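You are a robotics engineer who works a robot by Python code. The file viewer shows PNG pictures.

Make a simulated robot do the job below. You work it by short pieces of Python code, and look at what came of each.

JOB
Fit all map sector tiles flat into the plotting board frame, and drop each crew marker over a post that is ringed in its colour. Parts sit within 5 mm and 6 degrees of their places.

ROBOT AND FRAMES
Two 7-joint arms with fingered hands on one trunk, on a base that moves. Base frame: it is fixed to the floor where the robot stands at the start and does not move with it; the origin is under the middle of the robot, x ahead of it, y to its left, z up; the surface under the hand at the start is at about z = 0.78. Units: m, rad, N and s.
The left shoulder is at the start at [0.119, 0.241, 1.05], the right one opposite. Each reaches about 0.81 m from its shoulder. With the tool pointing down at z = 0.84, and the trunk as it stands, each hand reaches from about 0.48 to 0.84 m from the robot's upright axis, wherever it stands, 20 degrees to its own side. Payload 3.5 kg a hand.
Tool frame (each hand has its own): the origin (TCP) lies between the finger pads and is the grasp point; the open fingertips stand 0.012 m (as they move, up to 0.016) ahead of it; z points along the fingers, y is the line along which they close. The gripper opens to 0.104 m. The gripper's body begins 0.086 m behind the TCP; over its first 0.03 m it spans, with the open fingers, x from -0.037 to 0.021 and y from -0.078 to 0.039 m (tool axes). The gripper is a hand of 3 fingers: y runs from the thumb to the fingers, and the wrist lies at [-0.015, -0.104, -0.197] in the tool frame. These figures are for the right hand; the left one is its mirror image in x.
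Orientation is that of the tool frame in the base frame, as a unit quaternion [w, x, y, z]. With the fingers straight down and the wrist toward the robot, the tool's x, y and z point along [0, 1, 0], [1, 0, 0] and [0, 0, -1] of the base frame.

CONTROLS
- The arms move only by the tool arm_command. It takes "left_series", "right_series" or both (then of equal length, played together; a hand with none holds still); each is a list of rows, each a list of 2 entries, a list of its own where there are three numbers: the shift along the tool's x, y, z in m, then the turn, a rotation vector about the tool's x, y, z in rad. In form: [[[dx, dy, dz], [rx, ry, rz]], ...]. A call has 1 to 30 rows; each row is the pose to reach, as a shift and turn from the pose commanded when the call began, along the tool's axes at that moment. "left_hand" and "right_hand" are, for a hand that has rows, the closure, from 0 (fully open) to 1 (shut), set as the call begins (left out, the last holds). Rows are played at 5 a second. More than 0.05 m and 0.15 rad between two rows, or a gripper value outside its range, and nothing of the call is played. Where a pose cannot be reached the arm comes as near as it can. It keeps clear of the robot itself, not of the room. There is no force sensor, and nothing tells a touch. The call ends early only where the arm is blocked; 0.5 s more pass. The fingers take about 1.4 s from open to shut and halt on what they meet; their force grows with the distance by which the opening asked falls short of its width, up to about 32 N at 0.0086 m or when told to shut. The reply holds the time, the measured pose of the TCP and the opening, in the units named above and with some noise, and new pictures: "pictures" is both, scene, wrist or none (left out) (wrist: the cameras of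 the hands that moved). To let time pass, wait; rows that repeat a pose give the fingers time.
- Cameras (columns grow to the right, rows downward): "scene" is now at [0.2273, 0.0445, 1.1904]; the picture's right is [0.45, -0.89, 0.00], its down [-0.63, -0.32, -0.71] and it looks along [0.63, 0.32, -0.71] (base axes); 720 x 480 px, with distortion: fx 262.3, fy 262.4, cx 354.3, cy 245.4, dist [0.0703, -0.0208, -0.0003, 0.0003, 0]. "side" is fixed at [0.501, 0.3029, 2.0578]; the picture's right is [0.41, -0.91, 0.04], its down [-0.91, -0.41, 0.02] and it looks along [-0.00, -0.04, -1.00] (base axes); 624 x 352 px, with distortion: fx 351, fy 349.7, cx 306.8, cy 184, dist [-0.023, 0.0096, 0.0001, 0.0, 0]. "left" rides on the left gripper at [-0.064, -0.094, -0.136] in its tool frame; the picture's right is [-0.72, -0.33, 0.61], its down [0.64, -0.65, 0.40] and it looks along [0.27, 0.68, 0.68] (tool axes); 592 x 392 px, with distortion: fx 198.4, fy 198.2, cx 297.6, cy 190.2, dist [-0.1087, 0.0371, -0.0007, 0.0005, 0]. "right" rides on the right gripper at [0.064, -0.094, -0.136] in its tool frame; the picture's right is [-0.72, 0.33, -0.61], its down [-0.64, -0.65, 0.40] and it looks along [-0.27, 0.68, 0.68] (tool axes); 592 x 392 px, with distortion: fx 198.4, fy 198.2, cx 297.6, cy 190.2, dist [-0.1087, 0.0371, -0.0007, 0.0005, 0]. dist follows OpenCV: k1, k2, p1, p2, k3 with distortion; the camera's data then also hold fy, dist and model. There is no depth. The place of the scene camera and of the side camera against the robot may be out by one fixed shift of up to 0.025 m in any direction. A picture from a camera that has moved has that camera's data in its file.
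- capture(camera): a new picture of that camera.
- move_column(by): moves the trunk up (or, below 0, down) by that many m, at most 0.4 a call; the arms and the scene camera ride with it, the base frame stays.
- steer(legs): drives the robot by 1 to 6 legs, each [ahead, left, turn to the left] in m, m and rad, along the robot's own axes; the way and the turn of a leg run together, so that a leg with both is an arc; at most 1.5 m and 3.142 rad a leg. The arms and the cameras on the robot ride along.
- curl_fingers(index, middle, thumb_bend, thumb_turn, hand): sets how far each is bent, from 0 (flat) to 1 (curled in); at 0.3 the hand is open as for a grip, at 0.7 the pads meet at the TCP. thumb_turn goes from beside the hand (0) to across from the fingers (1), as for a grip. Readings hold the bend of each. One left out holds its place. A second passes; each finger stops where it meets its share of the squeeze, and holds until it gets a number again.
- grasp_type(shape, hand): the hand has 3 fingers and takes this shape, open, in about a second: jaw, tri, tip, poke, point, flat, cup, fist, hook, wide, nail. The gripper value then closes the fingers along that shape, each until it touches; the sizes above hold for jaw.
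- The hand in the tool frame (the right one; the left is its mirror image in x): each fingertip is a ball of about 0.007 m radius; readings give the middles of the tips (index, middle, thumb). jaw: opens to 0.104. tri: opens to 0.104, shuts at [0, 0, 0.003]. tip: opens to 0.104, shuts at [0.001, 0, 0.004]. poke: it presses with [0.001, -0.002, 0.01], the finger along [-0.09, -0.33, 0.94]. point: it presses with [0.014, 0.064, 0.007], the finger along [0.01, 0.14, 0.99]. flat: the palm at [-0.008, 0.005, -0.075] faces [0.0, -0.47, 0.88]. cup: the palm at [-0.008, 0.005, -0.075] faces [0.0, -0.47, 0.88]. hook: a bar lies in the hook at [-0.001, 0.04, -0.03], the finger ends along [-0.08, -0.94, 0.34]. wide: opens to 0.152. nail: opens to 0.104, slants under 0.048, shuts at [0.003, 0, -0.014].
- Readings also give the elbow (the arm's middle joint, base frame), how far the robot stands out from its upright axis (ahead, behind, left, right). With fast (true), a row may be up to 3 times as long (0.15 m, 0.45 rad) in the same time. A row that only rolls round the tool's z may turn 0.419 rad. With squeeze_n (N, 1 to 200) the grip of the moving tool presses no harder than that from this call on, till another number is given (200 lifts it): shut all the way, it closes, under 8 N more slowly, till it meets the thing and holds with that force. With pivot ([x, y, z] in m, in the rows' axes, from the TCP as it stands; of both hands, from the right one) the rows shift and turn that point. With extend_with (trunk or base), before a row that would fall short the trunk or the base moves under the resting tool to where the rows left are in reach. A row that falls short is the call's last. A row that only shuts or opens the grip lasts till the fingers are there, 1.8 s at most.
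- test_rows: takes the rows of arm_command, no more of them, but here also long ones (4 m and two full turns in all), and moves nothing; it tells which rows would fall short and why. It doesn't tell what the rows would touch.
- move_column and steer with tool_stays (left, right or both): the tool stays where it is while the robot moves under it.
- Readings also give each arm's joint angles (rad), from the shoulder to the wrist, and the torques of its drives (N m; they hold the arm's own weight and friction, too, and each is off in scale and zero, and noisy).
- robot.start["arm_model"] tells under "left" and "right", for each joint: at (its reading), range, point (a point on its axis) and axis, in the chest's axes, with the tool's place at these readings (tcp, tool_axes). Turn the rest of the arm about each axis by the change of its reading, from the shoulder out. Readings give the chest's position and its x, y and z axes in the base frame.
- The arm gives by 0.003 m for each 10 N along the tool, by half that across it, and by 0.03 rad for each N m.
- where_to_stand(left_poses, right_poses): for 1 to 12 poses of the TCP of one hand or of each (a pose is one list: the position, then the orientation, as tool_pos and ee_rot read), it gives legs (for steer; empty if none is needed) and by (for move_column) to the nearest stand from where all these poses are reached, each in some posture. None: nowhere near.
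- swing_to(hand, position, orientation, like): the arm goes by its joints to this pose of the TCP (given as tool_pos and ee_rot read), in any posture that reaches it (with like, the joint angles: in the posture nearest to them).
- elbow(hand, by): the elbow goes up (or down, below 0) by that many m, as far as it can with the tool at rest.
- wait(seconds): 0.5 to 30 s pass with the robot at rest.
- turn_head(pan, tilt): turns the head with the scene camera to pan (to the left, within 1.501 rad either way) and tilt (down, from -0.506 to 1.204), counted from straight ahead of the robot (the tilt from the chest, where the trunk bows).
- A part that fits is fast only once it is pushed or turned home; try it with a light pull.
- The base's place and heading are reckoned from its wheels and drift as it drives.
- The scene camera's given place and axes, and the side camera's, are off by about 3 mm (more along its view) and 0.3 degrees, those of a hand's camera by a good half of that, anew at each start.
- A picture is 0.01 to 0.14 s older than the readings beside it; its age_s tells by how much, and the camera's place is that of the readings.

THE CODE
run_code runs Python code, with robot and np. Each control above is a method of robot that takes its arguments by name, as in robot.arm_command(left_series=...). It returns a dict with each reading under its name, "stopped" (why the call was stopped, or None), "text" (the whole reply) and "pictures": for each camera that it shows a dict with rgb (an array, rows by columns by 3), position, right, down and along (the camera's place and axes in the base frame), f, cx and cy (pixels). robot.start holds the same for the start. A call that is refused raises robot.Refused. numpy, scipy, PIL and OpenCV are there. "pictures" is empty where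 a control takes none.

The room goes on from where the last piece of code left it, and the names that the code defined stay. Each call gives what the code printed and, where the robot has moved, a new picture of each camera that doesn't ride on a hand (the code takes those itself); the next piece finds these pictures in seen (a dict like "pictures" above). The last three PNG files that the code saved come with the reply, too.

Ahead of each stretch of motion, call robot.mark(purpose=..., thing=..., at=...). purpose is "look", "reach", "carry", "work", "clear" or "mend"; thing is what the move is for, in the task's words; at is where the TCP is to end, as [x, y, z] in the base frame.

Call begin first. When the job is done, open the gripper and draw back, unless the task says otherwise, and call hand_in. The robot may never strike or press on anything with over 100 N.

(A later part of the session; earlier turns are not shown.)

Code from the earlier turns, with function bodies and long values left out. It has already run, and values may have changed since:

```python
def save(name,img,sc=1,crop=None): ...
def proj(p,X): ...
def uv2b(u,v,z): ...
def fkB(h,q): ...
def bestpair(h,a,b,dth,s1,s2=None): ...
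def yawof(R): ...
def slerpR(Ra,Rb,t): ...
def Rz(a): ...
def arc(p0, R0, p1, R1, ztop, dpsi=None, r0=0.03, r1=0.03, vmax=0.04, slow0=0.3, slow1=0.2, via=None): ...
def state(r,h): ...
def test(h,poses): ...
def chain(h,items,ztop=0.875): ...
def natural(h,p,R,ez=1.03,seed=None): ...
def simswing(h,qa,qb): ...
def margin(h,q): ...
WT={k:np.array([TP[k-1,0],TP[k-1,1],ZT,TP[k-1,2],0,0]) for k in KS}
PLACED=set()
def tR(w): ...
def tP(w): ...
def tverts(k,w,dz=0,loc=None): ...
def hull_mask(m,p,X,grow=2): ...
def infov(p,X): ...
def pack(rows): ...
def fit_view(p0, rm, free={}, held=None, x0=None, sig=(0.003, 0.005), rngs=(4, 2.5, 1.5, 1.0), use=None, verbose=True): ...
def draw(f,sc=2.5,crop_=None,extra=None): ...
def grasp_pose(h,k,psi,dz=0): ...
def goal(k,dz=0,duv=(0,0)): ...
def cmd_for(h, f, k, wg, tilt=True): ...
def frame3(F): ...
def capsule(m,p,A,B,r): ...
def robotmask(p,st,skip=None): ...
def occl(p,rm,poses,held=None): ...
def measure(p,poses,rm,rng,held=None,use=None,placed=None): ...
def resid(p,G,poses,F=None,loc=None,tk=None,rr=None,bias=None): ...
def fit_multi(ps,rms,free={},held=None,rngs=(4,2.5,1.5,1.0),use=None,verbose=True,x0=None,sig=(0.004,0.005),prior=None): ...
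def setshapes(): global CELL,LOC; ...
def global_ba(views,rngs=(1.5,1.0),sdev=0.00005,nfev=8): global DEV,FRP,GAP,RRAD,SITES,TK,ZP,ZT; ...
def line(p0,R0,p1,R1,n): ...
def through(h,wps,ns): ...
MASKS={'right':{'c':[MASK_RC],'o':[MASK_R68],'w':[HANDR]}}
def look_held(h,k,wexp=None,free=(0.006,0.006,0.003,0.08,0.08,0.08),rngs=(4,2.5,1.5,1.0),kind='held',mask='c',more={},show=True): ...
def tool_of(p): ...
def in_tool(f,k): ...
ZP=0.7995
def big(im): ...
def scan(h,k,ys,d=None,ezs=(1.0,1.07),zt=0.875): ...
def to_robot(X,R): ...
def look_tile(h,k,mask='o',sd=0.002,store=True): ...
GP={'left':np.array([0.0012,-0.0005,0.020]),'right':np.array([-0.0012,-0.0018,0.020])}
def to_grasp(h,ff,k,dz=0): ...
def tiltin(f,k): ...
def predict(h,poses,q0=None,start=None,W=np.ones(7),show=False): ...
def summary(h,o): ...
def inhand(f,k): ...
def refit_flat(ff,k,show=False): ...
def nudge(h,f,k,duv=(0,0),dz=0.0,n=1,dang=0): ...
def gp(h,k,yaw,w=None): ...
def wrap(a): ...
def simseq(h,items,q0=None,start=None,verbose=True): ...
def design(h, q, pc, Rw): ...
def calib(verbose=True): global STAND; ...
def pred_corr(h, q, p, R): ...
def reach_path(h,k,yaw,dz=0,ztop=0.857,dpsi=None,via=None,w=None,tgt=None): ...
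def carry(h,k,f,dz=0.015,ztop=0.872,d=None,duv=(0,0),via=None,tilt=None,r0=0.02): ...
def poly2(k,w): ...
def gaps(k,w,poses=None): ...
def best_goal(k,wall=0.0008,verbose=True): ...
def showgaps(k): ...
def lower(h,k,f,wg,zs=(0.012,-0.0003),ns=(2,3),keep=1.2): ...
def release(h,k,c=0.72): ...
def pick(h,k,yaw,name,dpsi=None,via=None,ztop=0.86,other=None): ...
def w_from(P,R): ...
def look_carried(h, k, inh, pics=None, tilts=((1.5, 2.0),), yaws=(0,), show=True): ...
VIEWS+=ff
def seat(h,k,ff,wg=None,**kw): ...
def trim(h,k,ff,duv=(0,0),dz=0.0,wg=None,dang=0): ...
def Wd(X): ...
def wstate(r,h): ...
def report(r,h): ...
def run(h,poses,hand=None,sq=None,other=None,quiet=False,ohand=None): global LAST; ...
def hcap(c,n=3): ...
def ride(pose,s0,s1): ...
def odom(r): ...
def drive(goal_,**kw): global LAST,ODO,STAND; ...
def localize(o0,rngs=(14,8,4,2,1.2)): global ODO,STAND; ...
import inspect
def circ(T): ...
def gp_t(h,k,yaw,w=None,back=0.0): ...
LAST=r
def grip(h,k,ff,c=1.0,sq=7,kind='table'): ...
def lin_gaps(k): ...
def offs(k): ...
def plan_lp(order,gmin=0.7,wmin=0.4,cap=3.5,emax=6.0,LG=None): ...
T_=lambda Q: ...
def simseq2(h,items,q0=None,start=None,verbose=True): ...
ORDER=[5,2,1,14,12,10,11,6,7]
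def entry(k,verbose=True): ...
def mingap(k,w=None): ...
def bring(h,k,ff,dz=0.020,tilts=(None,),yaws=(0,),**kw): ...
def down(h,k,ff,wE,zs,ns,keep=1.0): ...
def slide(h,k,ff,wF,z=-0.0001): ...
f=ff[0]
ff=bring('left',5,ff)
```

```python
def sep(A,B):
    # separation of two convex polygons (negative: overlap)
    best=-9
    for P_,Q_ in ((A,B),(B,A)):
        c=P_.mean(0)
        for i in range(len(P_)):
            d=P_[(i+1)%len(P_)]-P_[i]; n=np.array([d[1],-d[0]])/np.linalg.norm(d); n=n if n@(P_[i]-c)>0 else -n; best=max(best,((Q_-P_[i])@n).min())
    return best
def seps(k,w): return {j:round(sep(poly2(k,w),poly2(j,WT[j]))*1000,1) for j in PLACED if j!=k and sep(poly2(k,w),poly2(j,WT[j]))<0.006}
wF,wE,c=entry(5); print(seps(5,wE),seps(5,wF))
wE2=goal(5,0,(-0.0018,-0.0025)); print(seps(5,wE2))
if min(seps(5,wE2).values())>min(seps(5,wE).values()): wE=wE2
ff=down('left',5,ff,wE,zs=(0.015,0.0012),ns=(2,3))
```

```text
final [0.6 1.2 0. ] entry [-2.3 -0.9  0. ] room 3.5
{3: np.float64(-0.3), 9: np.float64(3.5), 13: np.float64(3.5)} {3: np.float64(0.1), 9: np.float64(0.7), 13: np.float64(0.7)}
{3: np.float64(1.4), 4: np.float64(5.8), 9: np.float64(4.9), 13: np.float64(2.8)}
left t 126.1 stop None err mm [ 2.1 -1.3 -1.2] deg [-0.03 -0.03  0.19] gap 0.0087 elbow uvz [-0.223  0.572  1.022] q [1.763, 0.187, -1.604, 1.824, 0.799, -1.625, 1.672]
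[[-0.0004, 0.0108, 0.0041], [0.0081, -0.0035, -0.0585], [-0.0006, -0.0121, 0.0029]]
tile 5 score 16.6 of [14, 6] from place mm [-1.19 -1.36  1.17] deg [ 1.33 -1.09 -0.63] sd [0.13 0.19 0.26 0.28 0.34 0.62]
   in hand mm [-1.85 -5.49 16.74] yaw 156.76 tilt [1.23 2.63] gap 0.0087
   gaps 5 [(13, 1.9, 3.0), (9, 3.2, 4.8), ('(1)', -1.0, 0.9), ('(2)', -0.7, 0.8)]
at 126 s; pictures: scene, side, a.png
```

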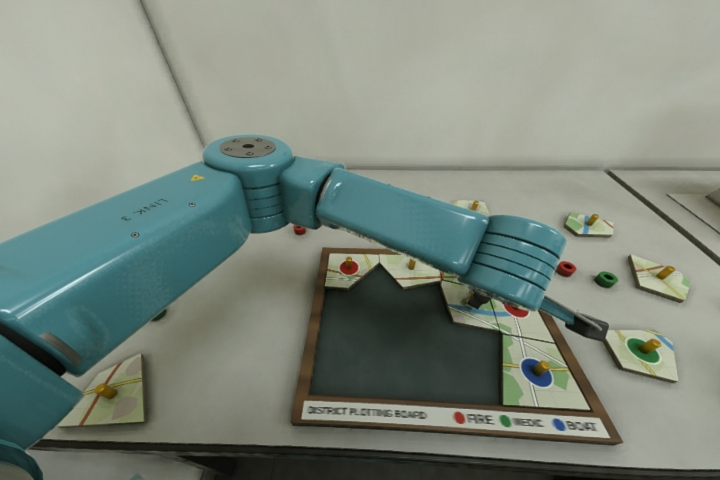

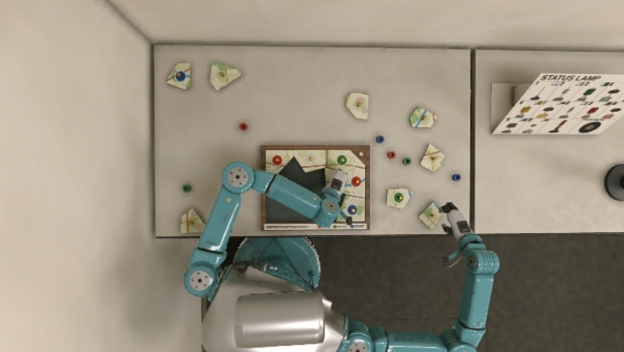

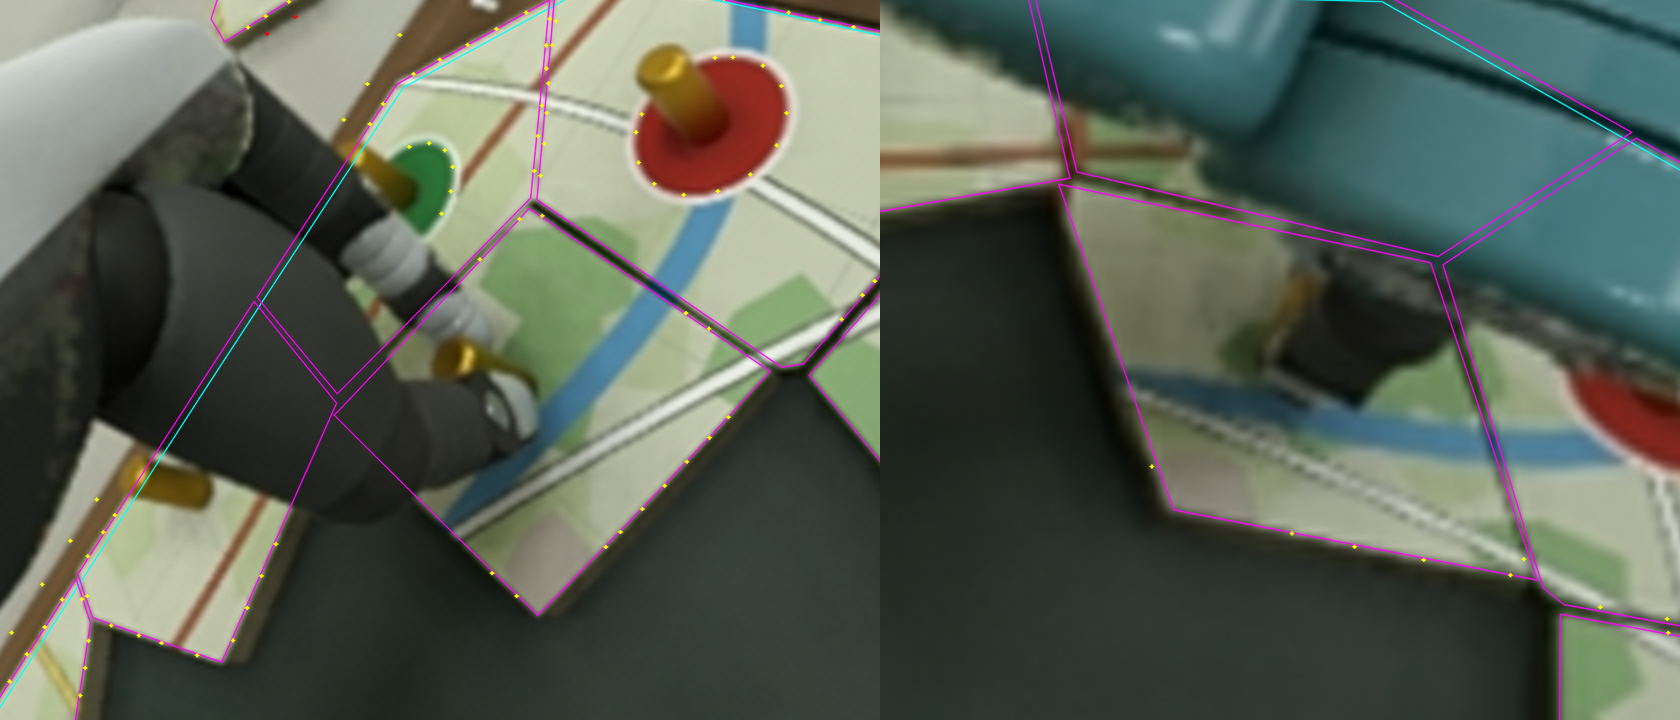

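```python
wF=goal(5,0,(0.0005,0.0008)); print(seps(5,wF)); ff=slide('left',5,ff,wF)
d=WT[5]-wF
if np.linalg.norm(d[:2])<0.0009 and abs(wrap(d[3]))<0.016 and d[2]<0.001: ff=release('left',5)
```

```text
{3: np.float64(-0.1), 9: np.float64(1.1), 13: np.float64(0.8)}
left t 126.8 stop None err mm [ 1.4 -1.7  0.2] deg [0.15 0.05 0.07] gap 0.0087 elbow uvz [-0.219  0.571  1.021] q [1.766, 0.185, -1.611, 1.819, 0.792, -1.611, 1.646]
tile 5 score 18.5 of [14, 6] from place mm [ 0.01 -0.15  0.51] deg [ 0.56 -0.67 -0.22] sd [0.09 0.16 0.24 0.16 0.3  0.42]
   in hand mm [-1.31 -5.34 17.1 ] yaw 156.0 tilt [1.37 2.77] gap 0.0087
   gaps 5 [(13, 1.4, 1.5), (9, 2.1, 2.6), ('(1)', 0.9, 1.7), ('(2)', 1.0, 1.7)]
at 127 s; pictures: scene, side, a.png
```

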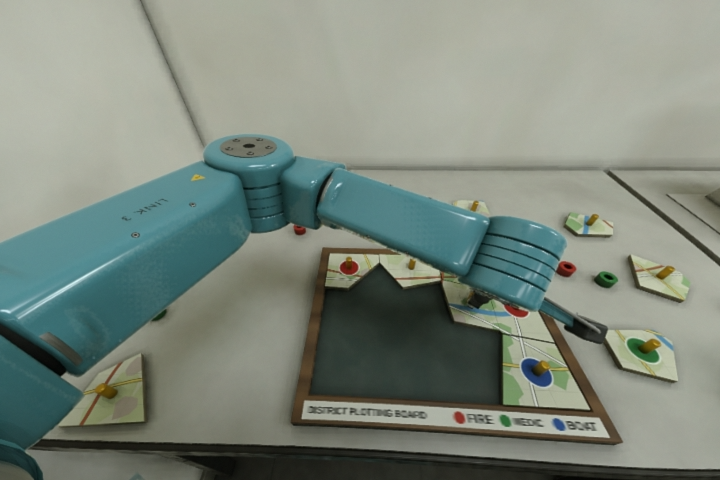

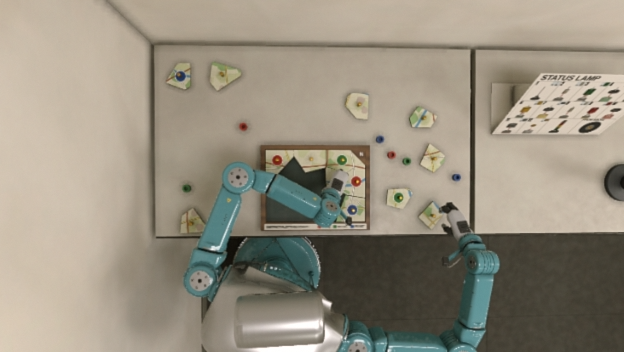

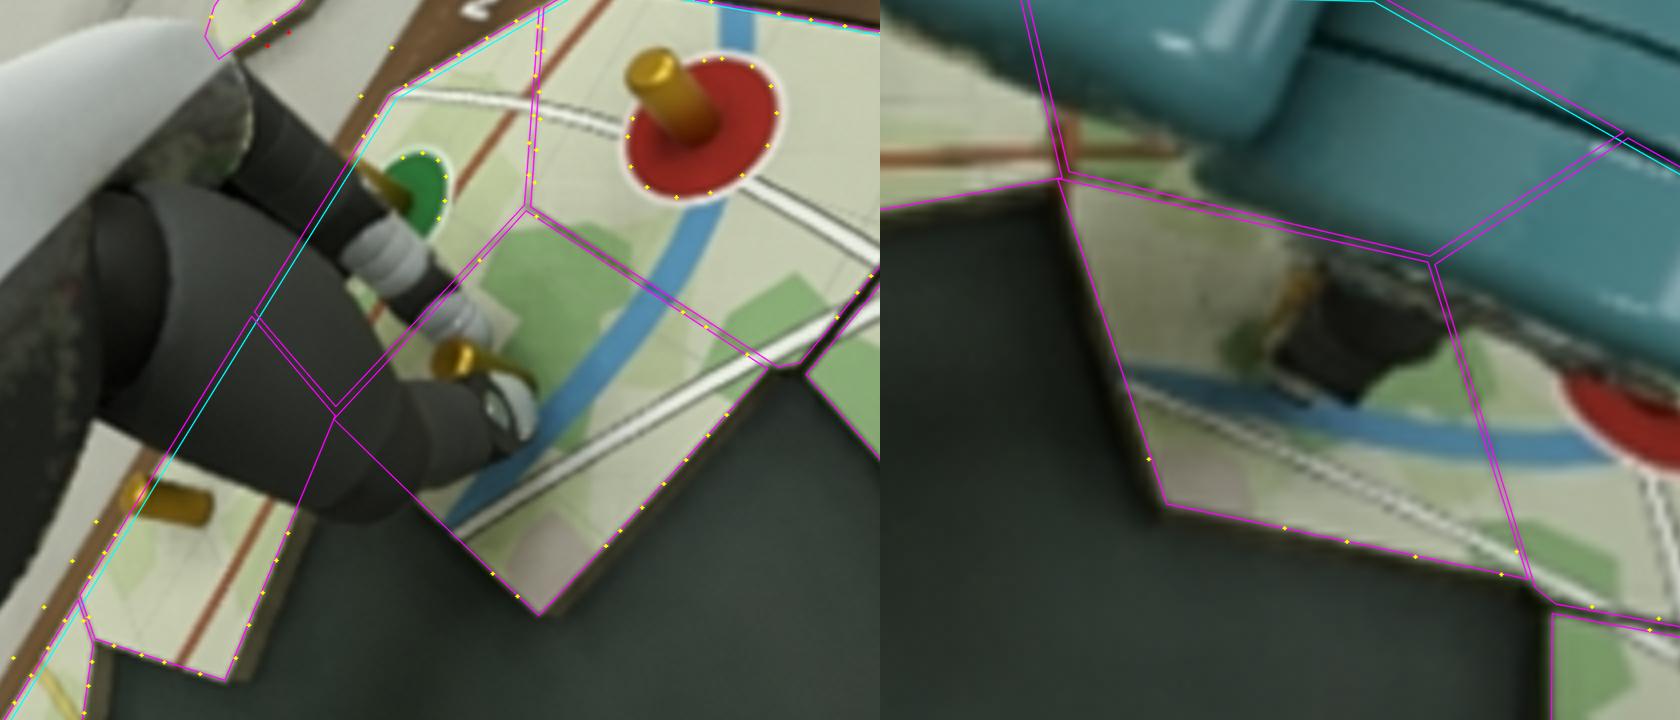

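```python
ff=release('left',5); _=entry(2); _=entry(1)
```

```text
left n 168 held 9 med 0.46 cam mm [-1.5  2.2  0.9] deg [-0.06  0.01 -0.04]
scene n 218 held 7 med 0.48 cam mm [-5.4 -5.5  1.6] deg [ 0.36 -0.18 -0.01]
tile 5 from place mm [-0.14  0.75  0.01] deg [ 0.58 -0.    0.  ] sd [0.1  0.12 0.18 0.17 0.06 0.06] in tool [-1.  -5.1 16.4]
   neighbour 13 seen moved [-0.27  0.77] -0.46
   neighbour 9 seen moved [-0.32  0.34] -0.21
   gaps 5 [(13, 0.9, 1.7), (9, 1.4, 2.3), ('(1)', 0.8, 1.6), ('(2)', 1.8, 2.5)]
final [0.5 1.1 0.1] entry [-5.5  0.9  0.1] room 2.0
final [0.  1.6 0. ] entry [-2.6 -2.   0. ] room 3.5
at 128 s; pictures: scene, side, a.png
```

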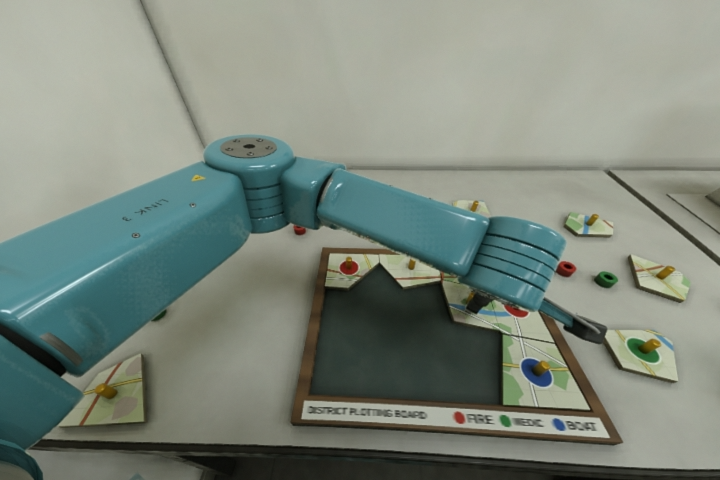

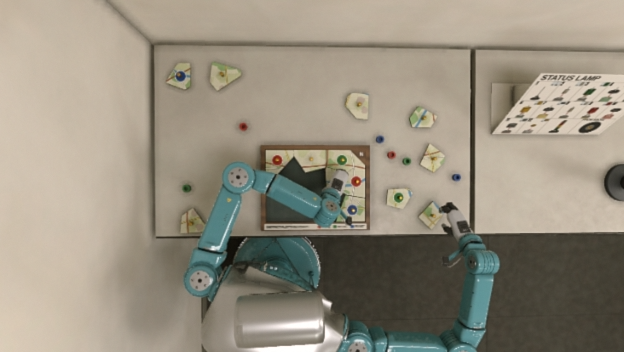

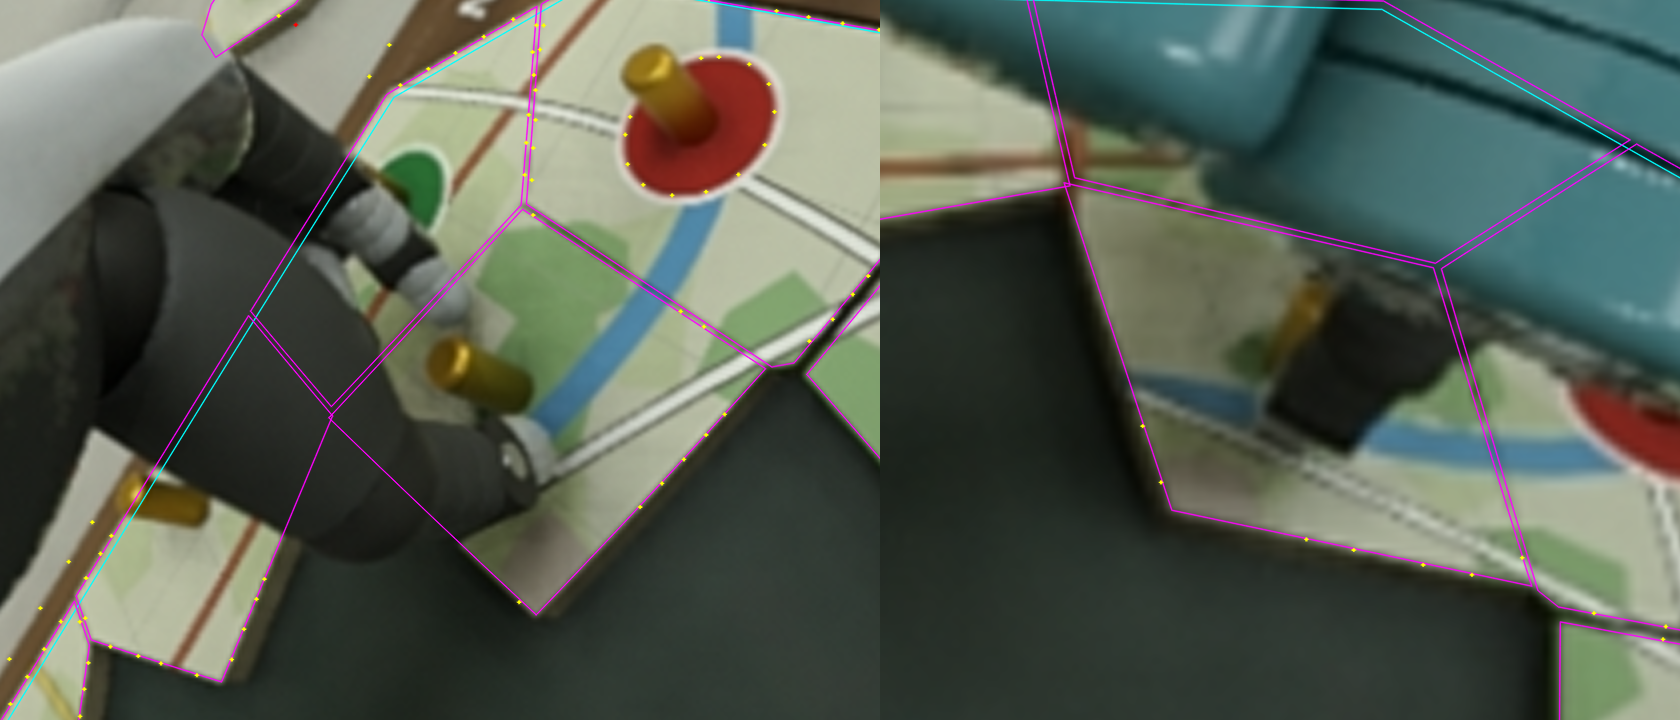

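```python
GP['left']=np.array([-0.001,-0.004,0.017])
ff=pick('left',2,25,'kite-shaped',via=[uv2b(-0.12,0.86,0.86)])
```

```text
reach 2 19 corr [-1.3  2.8  0.2] margin 0.37 (j6 row 1/19) q4min 0.83 |q6|min 0.94 q2max 0.85 elbow z 1.023..1.023 u -0.42..-0.22 wrist u -0.33 qend [ 1.71  0.83 -1.46  0.83  1.18 -0.94  0.54]
left t 132.6 stop None err mm [1.7 0.7 0.8] deg [-0.1   0.06  0.09] gap 0.0296 elbow uvz [-0.414  0.572  1.024] q [1.702, 0.826, -1.421, 0.824, 1.157, -0.955, 0.538]
left n 64 held 0 med 0.61 cam mm [-2.4  3.   0. ] deg [-0.01 -0.06  0.03]
scene n 398 held 0 med 0.6 cam mm [-5.2 -5.3  1.7] deg [ 0.34 -0.16 -0.01]
tile update mm [-0.4 -0.1] 0.07 post in tool [-0.1 -5.  16.5] tool - cmd [-0.2  2.8 -0.3]
left t 134.8 stop None err mm [2.7 0.2 0.2] deg [0.06 0.1  0.09] gap 0.0085 elbow uvz [-0.411  0.574  1.018] q [1.702, 0.826, -1.421, 0.826, 1.155, -0.955, 0.538]
[[-0.0018, 0.0092, 0.0043], [0.0099, -0.0029, -0.0519], [0.0003, -0.0129, 0.0028]] [0.68, 0.96, 0.66, 1.0]
left n 63 held 24 med 0.6 cam mm [-1.7  3.4 -0.5] deg [ 0.01 -0.14  0.29]
scene n 395 held 7 med 0.55 cam mm [-5.2 -5.3  1.7] deg [ 0.33 -0.16 -0.01]
tile 2 from place mm [-392.07  462.31   -8.45] deg [89.58  0.08  0.03] sd [0.27 0.37 0.25 0.17 0.22 0.18] in tool [-0.  -4.8 16.1]
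   moved [-0.6  0.8 -0.1] [-4.38  0.08  0.03]
   in hand mm [-0.04 -4.76 16.13] yaw 91.35 tilt [-0.03 -0.15] gap 0.0085
at 135 s; pictures: scene, side, a.png
```

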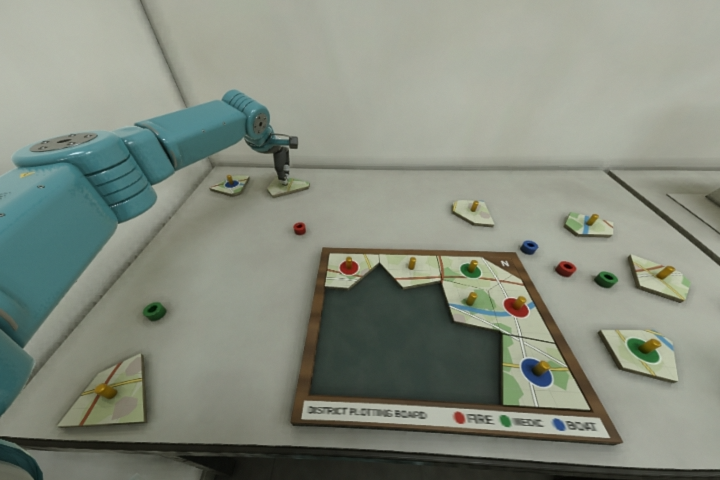

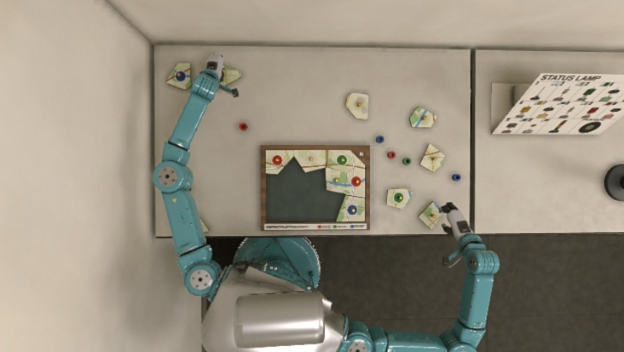

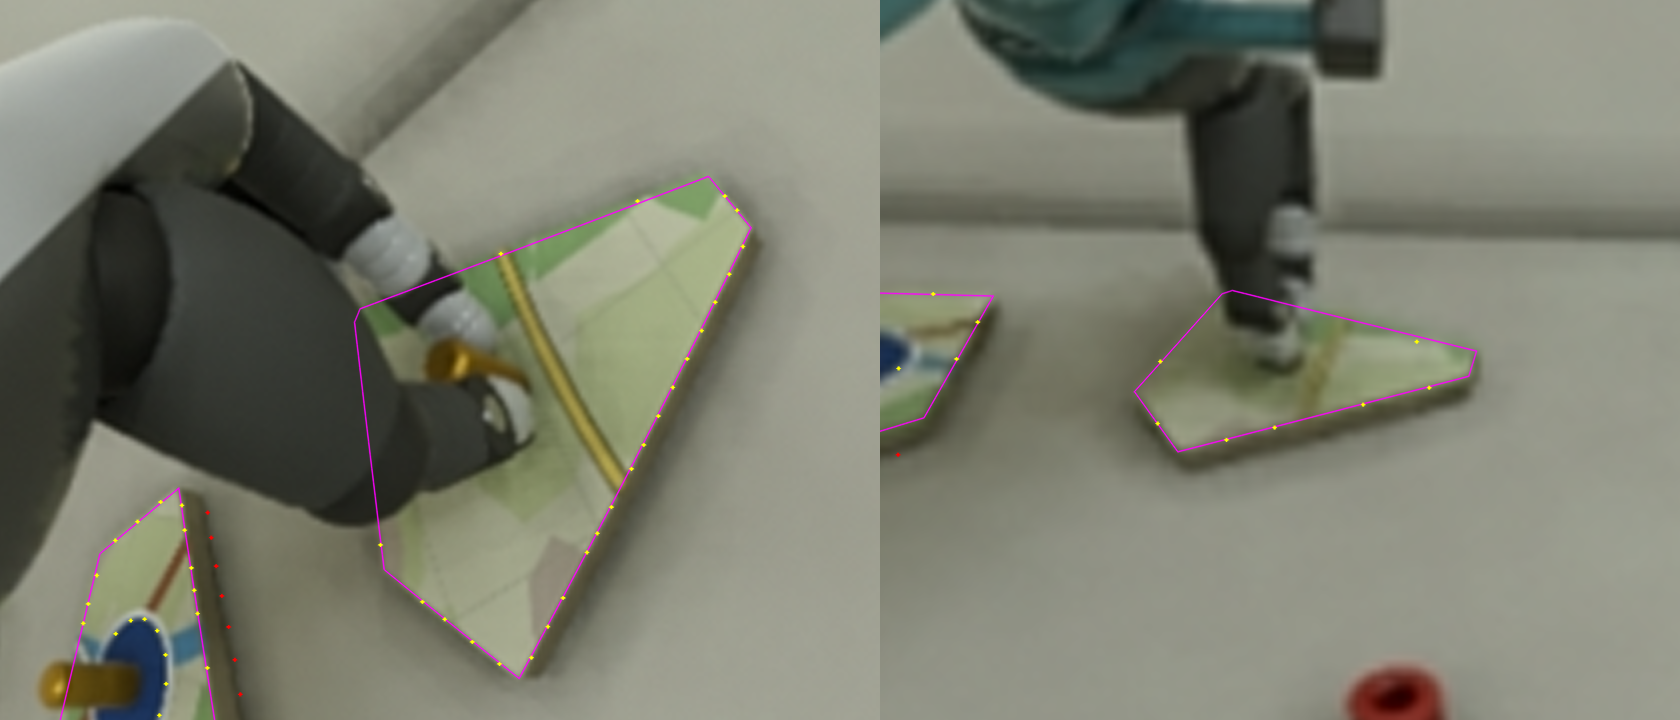

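```python
EMAX={2:14.0}
def entry(k,verbose=True):
    o=[k]+[j for j in ORDER if j not in PLACED and j!=k]; fi,en,c=plan_lp(o,emax=EMAX.get(k,6.0))[1][k]; mk=lambda x:goal(k)+np.array([x[0]*1e-3,x[1]*1e-3,0,np.radians(x[2]),0,0])
    if verbose: print('final',fi.round(1),'entry',en.round(1),'room',round(c,1),'seps',{j:float(s) for j,s in seps(k,mk(en)).items()},{j:float(s) for j,s in seps(k,mk(fi)).items()})
    return mk(fi),mk(en),c
ff=bring('left',2,ff,via=[uv2b(-0.12,0.84,0.874)],tilts=((0.7,1.5),),yaws=(-3,0,3))
```

```text
final [0.5 1.1 0.1] entry [-13.5   1.7   0.1] room 2.9 seps {5: 2.9} {4: 0.7, 5: 0.7, 13: 0.7}
carry 2 22 corr [-1.5 -2.2  0.2] margin 0.46 (j4 row 19/22) q4min 0.85 |q6|min 0.98 q2max 0.88 elbow z 1.015..1.015 u -0.43..-0.30 wrist u -0.33 qend [ 1.72  0.46 -1.49  2.05  1.16 -1.08  0.53]
left t 139.7 stop None err mm [ 0.6 -1.4 -0.7] deg [ 0.15 -0.12 -0.06] gap 0.0086 elbow uvz [-0.298  0.589  1.022] q [1.751, 0.452, -1.517, 2.058, 1.166, -1.059, 0.559]
[[-0.0018, 0.0092, 0.0043], [0.0079, -0.0019, -0.059], [-0.0029, -0.0122, 0.0021]] [0.68, 1.0, 0.66, 1.0]
   start (0.7, 1.5) -3 score 20.5 [ 3.7 -7.8 13.4]
   start (0.7, 1.5) 0 score 20.9 [ 4.4 -3.8  9.4]
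   start (0.7, 1.5) 3 score 24.0 [ 2.7 -1.8  1.6]
tile 2 score 24.0 of [20, 7] from place mm [-12.2    1.88  19.72] deg [ 2.57 -1.81  1.58] sd [0.14 0.08 0.22 0.18 0.36 0.44]
   in hand mm [-0.94 -5.07 15.22] yaw 88.86 tilt [1.98 1.53] gap 0.0086
   gaps 2 [('(1)', -7.6, -5.7), ('(10)', -10.3, -5.7), (-1, 2.9, 3.7), (4, 11.0, 15.0), (13, 9.8, 10.0), (5, 1.3, 3.6)]
at 140 s; pictures: scene, side, a.png
```

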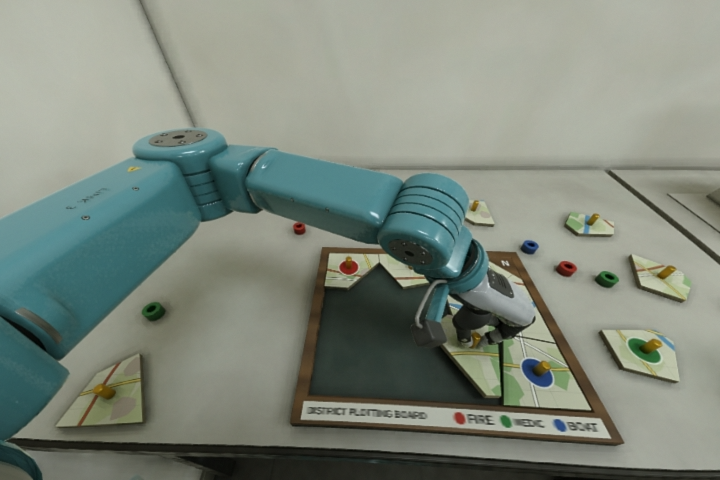

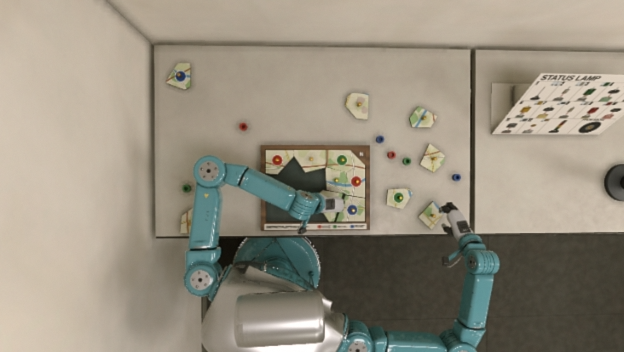

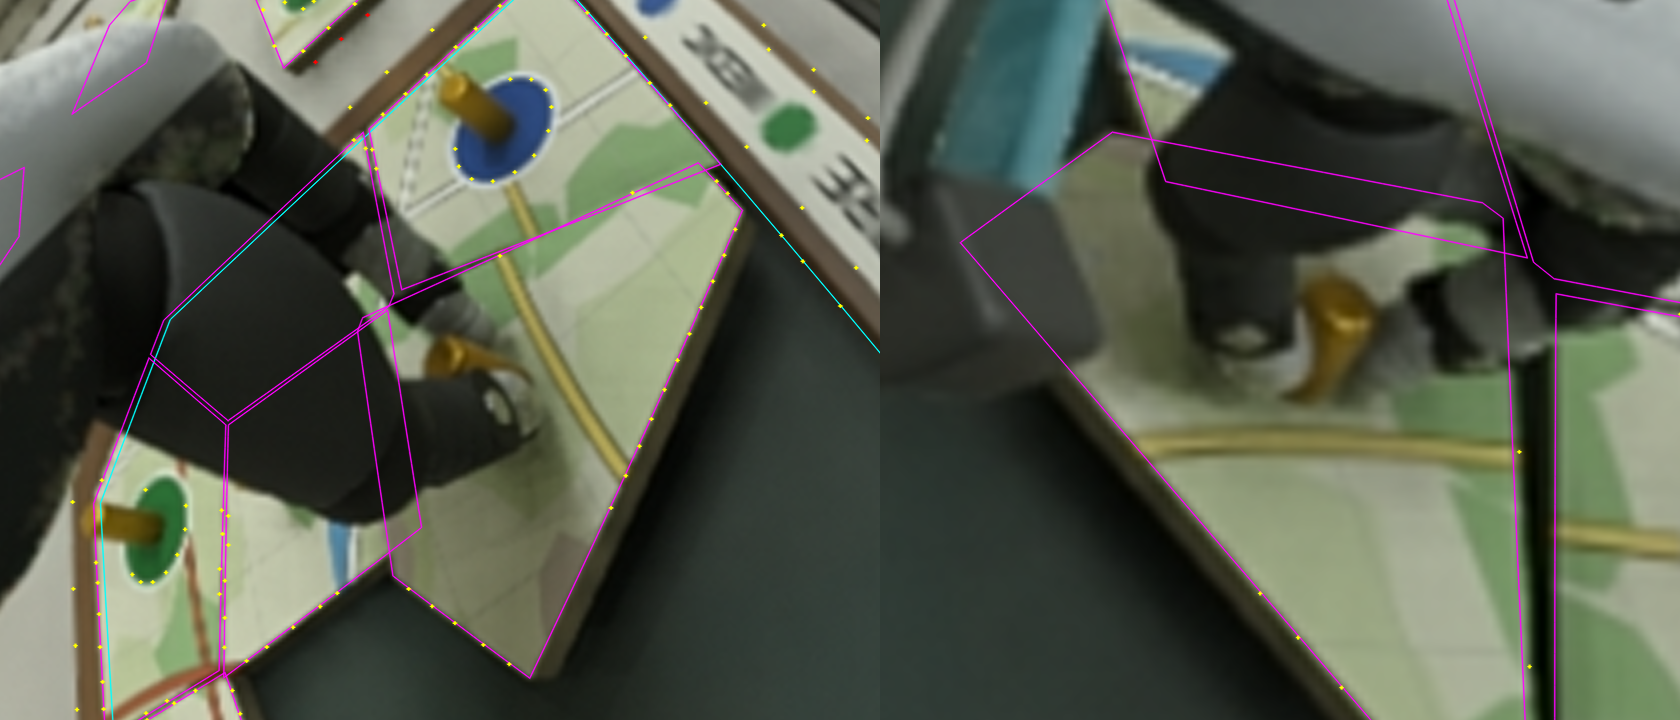

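```python
def refit(h,k,ff,rngs=(3,2,1.5,1.0),free=(0.003,0.003,0.0015,0.06,0.05,0.05),mask='c',sc=(5,7),wid=(75,65)):
    g=fit_multi([ff[0]['p0'],ff[1]['p0']],[MASKS[h][mask],None],free={k:list(free)},held=k,rngs=rngs,x0=[ff[0]['x'],ff[1]['x']]); WT[k]=g[0]['poses'][k]; d=WT[k]-goal(k); d[3]=wrap(d[3])
    print('from place',(d[:3]*1000).round(2),np.degrees(d[3:]).round(2)); inhand(g[0],k); showgaps(k)
    c=proj(g[1]['p'],tP(WT[k])).astype(int); save('a.png',draw(g[0],sc[0],(230,150,410,330))); save('b.png',draw(g[1],sc[1],(c[0]-wid[0],c[1]-wid[1],c[0]+wid[0],c[1]+wid[1]))); return g
g=refit('left',2,ff,rngs=(4,3,2,1.5,1.0))
```

```text
left n 215 held 20 med 0.72 cam mm [-0.5 -2.1 -0.1] deg [ 0.   -0.09 -0.14]
scene n 262 held 7 med 0.52 cam mm [-5.4 -5.4  1.7] deg [ 0.35 -0.18 -0.01]
from place [-12.21   1.88  19.73] [ 2.56 -1.82  1.57]
   in hand mm [-0.94 -5.08 15.2 ] yaw 88.87 tilt [1.99 1.51] gap 0.0086
   gaps 2 [('(1)', -7.6, -5.7), ('(10)', -10.3, -5.7), (-1, 2.9, 3.7), (4, 11.0, 15.0), (13, 9.8, 10.0), (5, 1.3, 3.6)]
at 140 s; pictures: a.png, b.png
```

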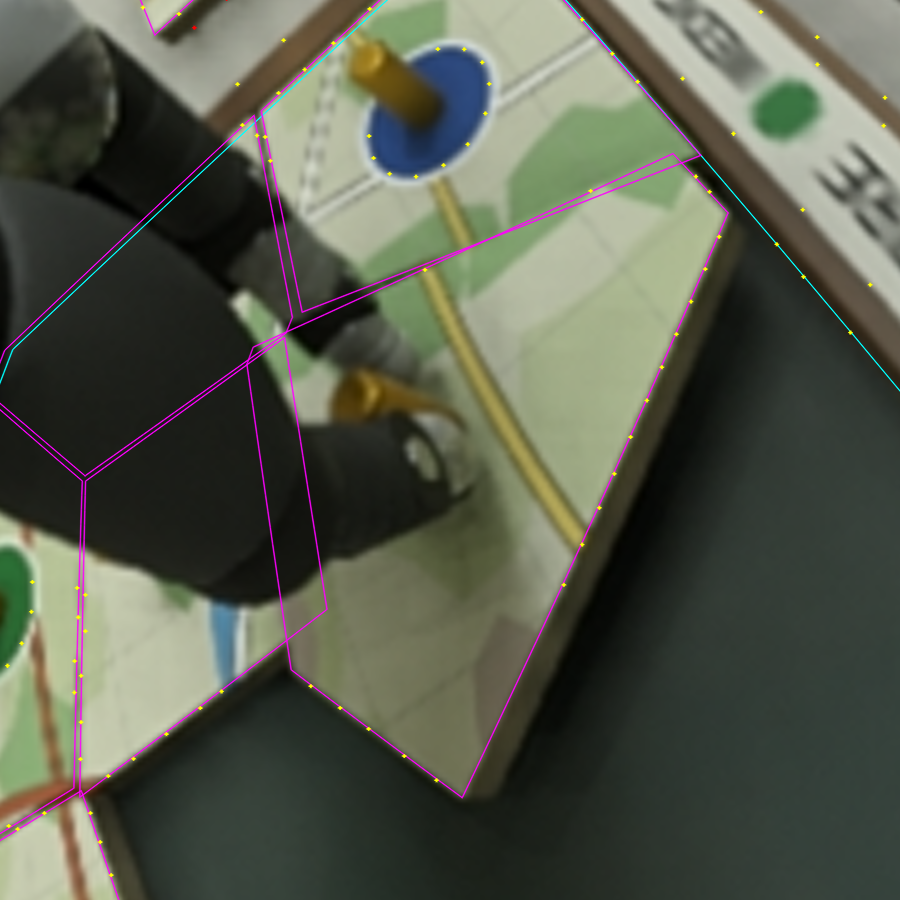

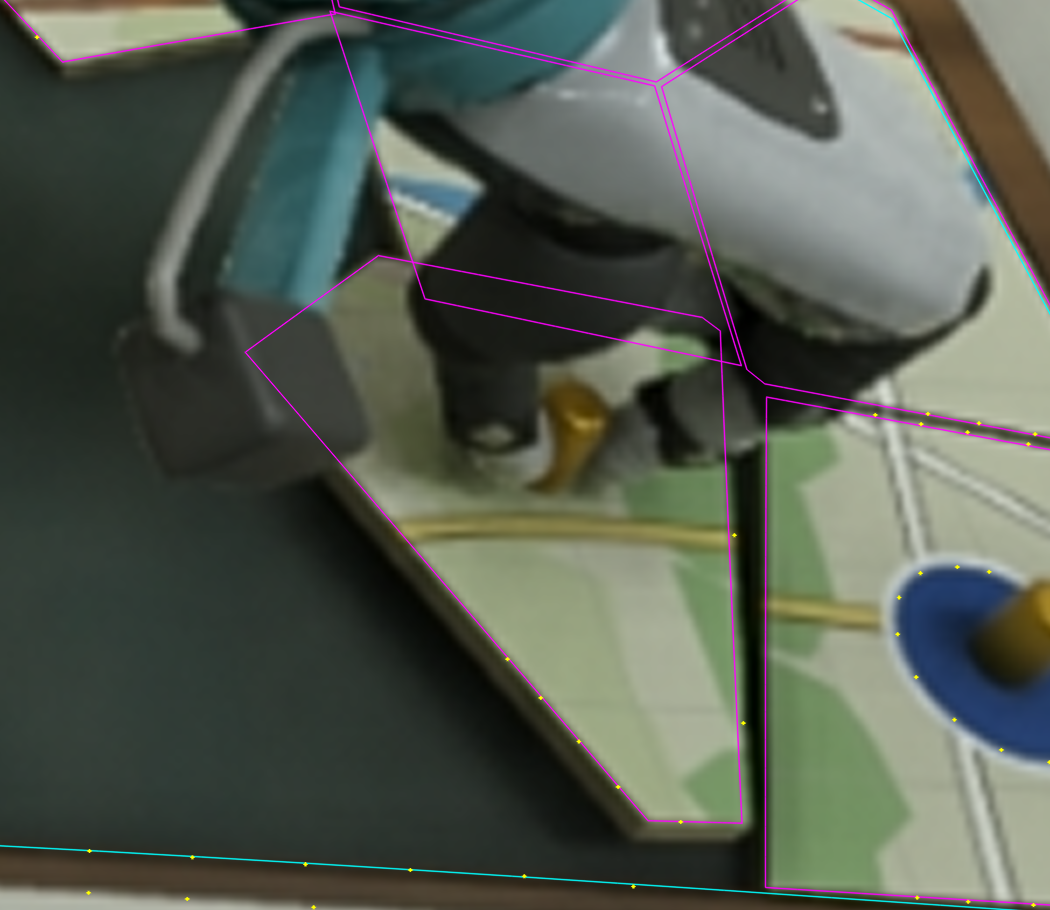

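```python
wF,wE,c=entry(2); ff=down('left',2,g,wE,zs=(0.016,0.0014),ns=(2,3))
```

```text
final [0.5 1.1 0.1] entry [-13.5   1.7   0.1] room 2.9 seps {5: 2.9} {4: 0.7, 5: 0.7, 13: 0.7}
left t 141.1 stop None err mm [ 1.6 -2.4 -1.4] deg [-0.12 -0.17  0.1 ] gap 0.0086 elbow uvz [-0.309  0.589  1.008] q [1.703, 0.469, -1.543, 2.072, 1.086, -1.012, 0.522]
[[-0.0018, 0.0092, 0.0043], [0.0079, -0.0019, -0.059], [-0.0029, -0.0122, 0.0021]]
tile 2 score 22.9 of [20, 7] from place mm [-12.61   2.8    1.29] deg [-0.12 -0.06 -1.14] sd [0.19 0.25 0.31 0.17 0.34 0.4 ]
   in hand mm [-1.08 -5.31 14.45] yaw 89.13 tilt [2.03 0.35] gap 0.0086
   gaps 2 [('(1)', -8.1, -8.2), ('(10)', -8.0, -8.2), (-1, 3.9, 3.9), (4, 14.3, 13.5), (13, 9.8, 9.8), (5, 2.3, 1.4)]
at 141 s; pictures: scene, side, a.png
```

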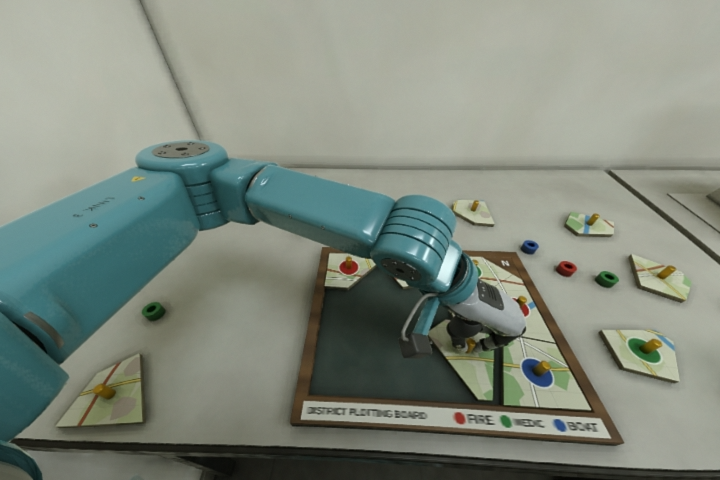

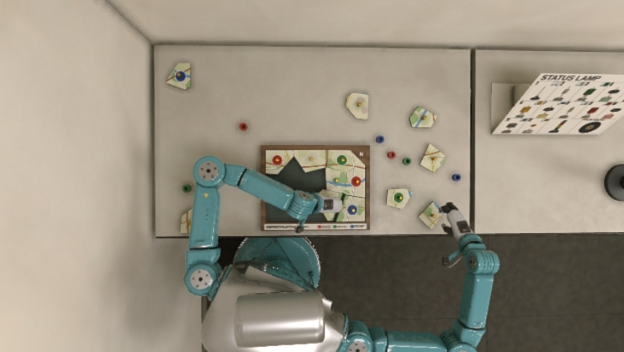

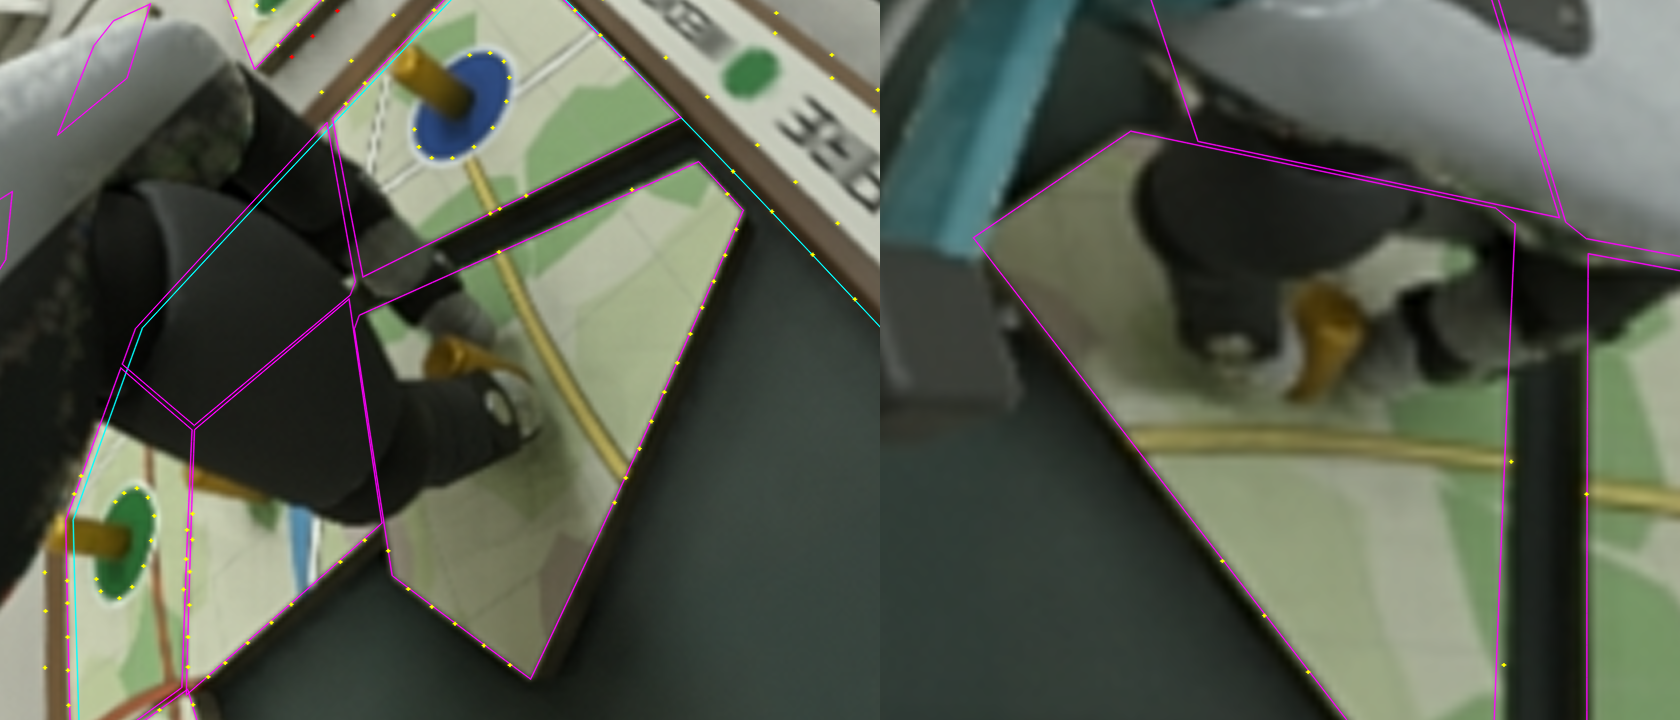

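```python
def slide(h,k,ff,wF,z=0.0,tl=0.7):
    f=ff[0]; w=f['poses'][k]; g=wF.copy(); g[2]=ZP+z; g[4:]=w[4:]*tl; L_=np.linalg.norm((g-w)[:2])
    S=[1] if L_<0.002 else [0.6,1] if L_<0.006 else [0.35,0.75,0.93,1]; rows=[]
    for s in S:
        x=w+(g-w)*s; x[3]=w[3]+wrap(g[3]-w[3])*s; x[2]=w[2]+(g[2]-w[2])*s**3; rows.append(cmd_for(h,f,k,x))
    run(h,rows); print(LAST[h+'_fingertips']); g=look_carried(h,k,in_tool(f,k)[:2],tilts=(None,)); showgaps(k); VIEWS.extend(g); return g
wF=goal(2,0,(0.0001,0.0006)); ff=slide('left',2,ff,wF,z=0.0002)
```

```text
left t 142.1 stop None err mm [ 0.7 -1.3 -1.7] deg [ 0.24 -0.16 -0.  ] gap 0.0072 elbow uvz [-0.295  0.588  1.009] q [1.712, 0.426, -1.557, 2.026, 1.094, -1.009, 0.524]
[[-0.0018, 0.0092, 0.0043], [0.0079, -0.0019, -0.059], [-0.0021, -0.0122, 0.0027]]
tile 2 score 22.4 of [20, 5] from place mm [-2.12  1.9   1.08] deg [ 0.44  0.45 -1.21] sd [0.14 0.09 0.18 0.19 0.4  0.3 ]
   in hand mm [-0.57 -5.54 14.13] yaw 88.54 tilt [ 1.48 -0.25] gap 0.0072
   gaps 2 [('(1)', -1.5, -1.1), ('(10)', 0.2, 0.9), (-1, 3.0, 3.1), (4, 3.6, 3.8), (13, 2.2, 2.2), (5, 0.8, 0.6)]
at 142 s; pictures: scene, side, a.png
```

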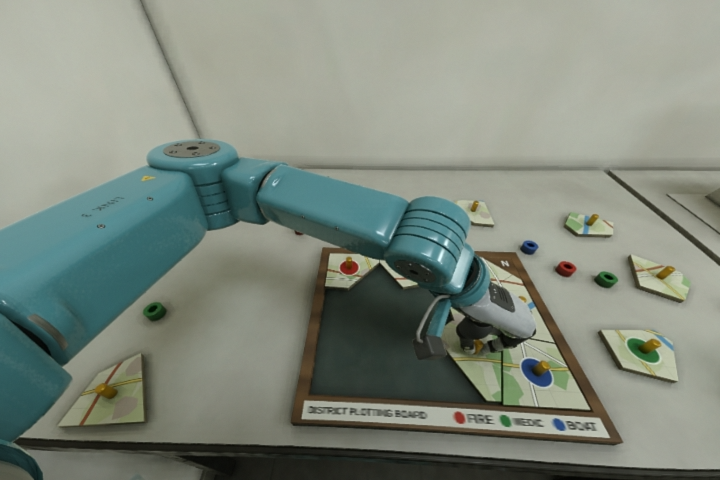

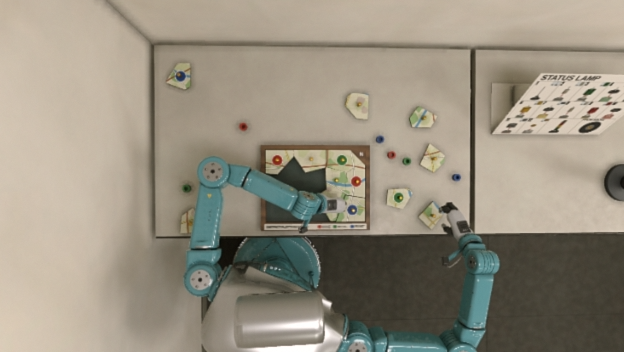

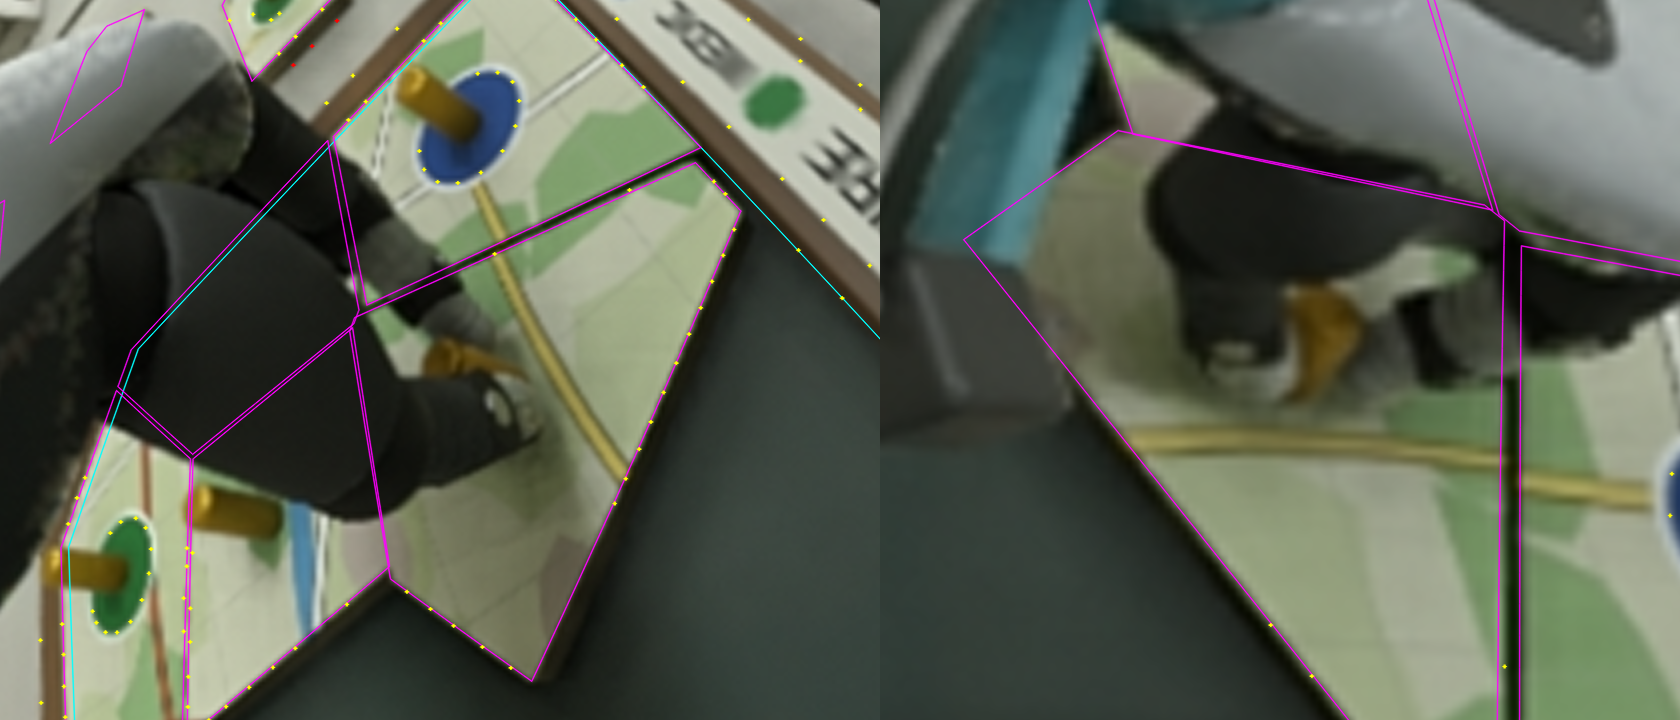

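```python
wF=goal(2,0,(0.0,0.0005)); ff=slide('left',2,ff,wF,z=0.0004,tl=1.0)
d=WT[2]-wF
if np.linalg.norm(d[:2])<0.001 and abs(wrap(d[3]))<0.016 and d[2]<0.0012: ff=release('left',2)
```

```text
left t 143.0 stop None err mm [ 1.  -0.4 -2.8] deg [ 0.22 -0.04 -0.03] gap 0.0067 elbow uvz [-0.288  0.584  1.007] q [1.707, 0.415, -1.559, 2.019, 1.093, -1.005, 0.518]
[[-0.0016, 0.0073, 0.0025], [0.0079, -0.0019, -0.059], [-0.0019, -0.0109, 0.0035]]
tile 2 score 22.3 of [19, 6] from place mm [-0.36  2.42  1.15] deg [-0.1   0.31 -1.14] sd [0.15 0.08 0.27 0.19 0.34 0.52]
   in hand mm [ 2.83 -6.12 11.96] yaw 88.61 tilt [ 1.51 -0.18] gap 0.0067
   gaps 2 [('(1)', -0.8, -0.9), ('(10)', 2.4, 2.2), (-1, 3.5, 3.5), (4, 2.7, 1.9), (13, 0.6, 0.6), (5, 0.3, -0.5)]
at 143 s; pictures: scene, side, a.png
```

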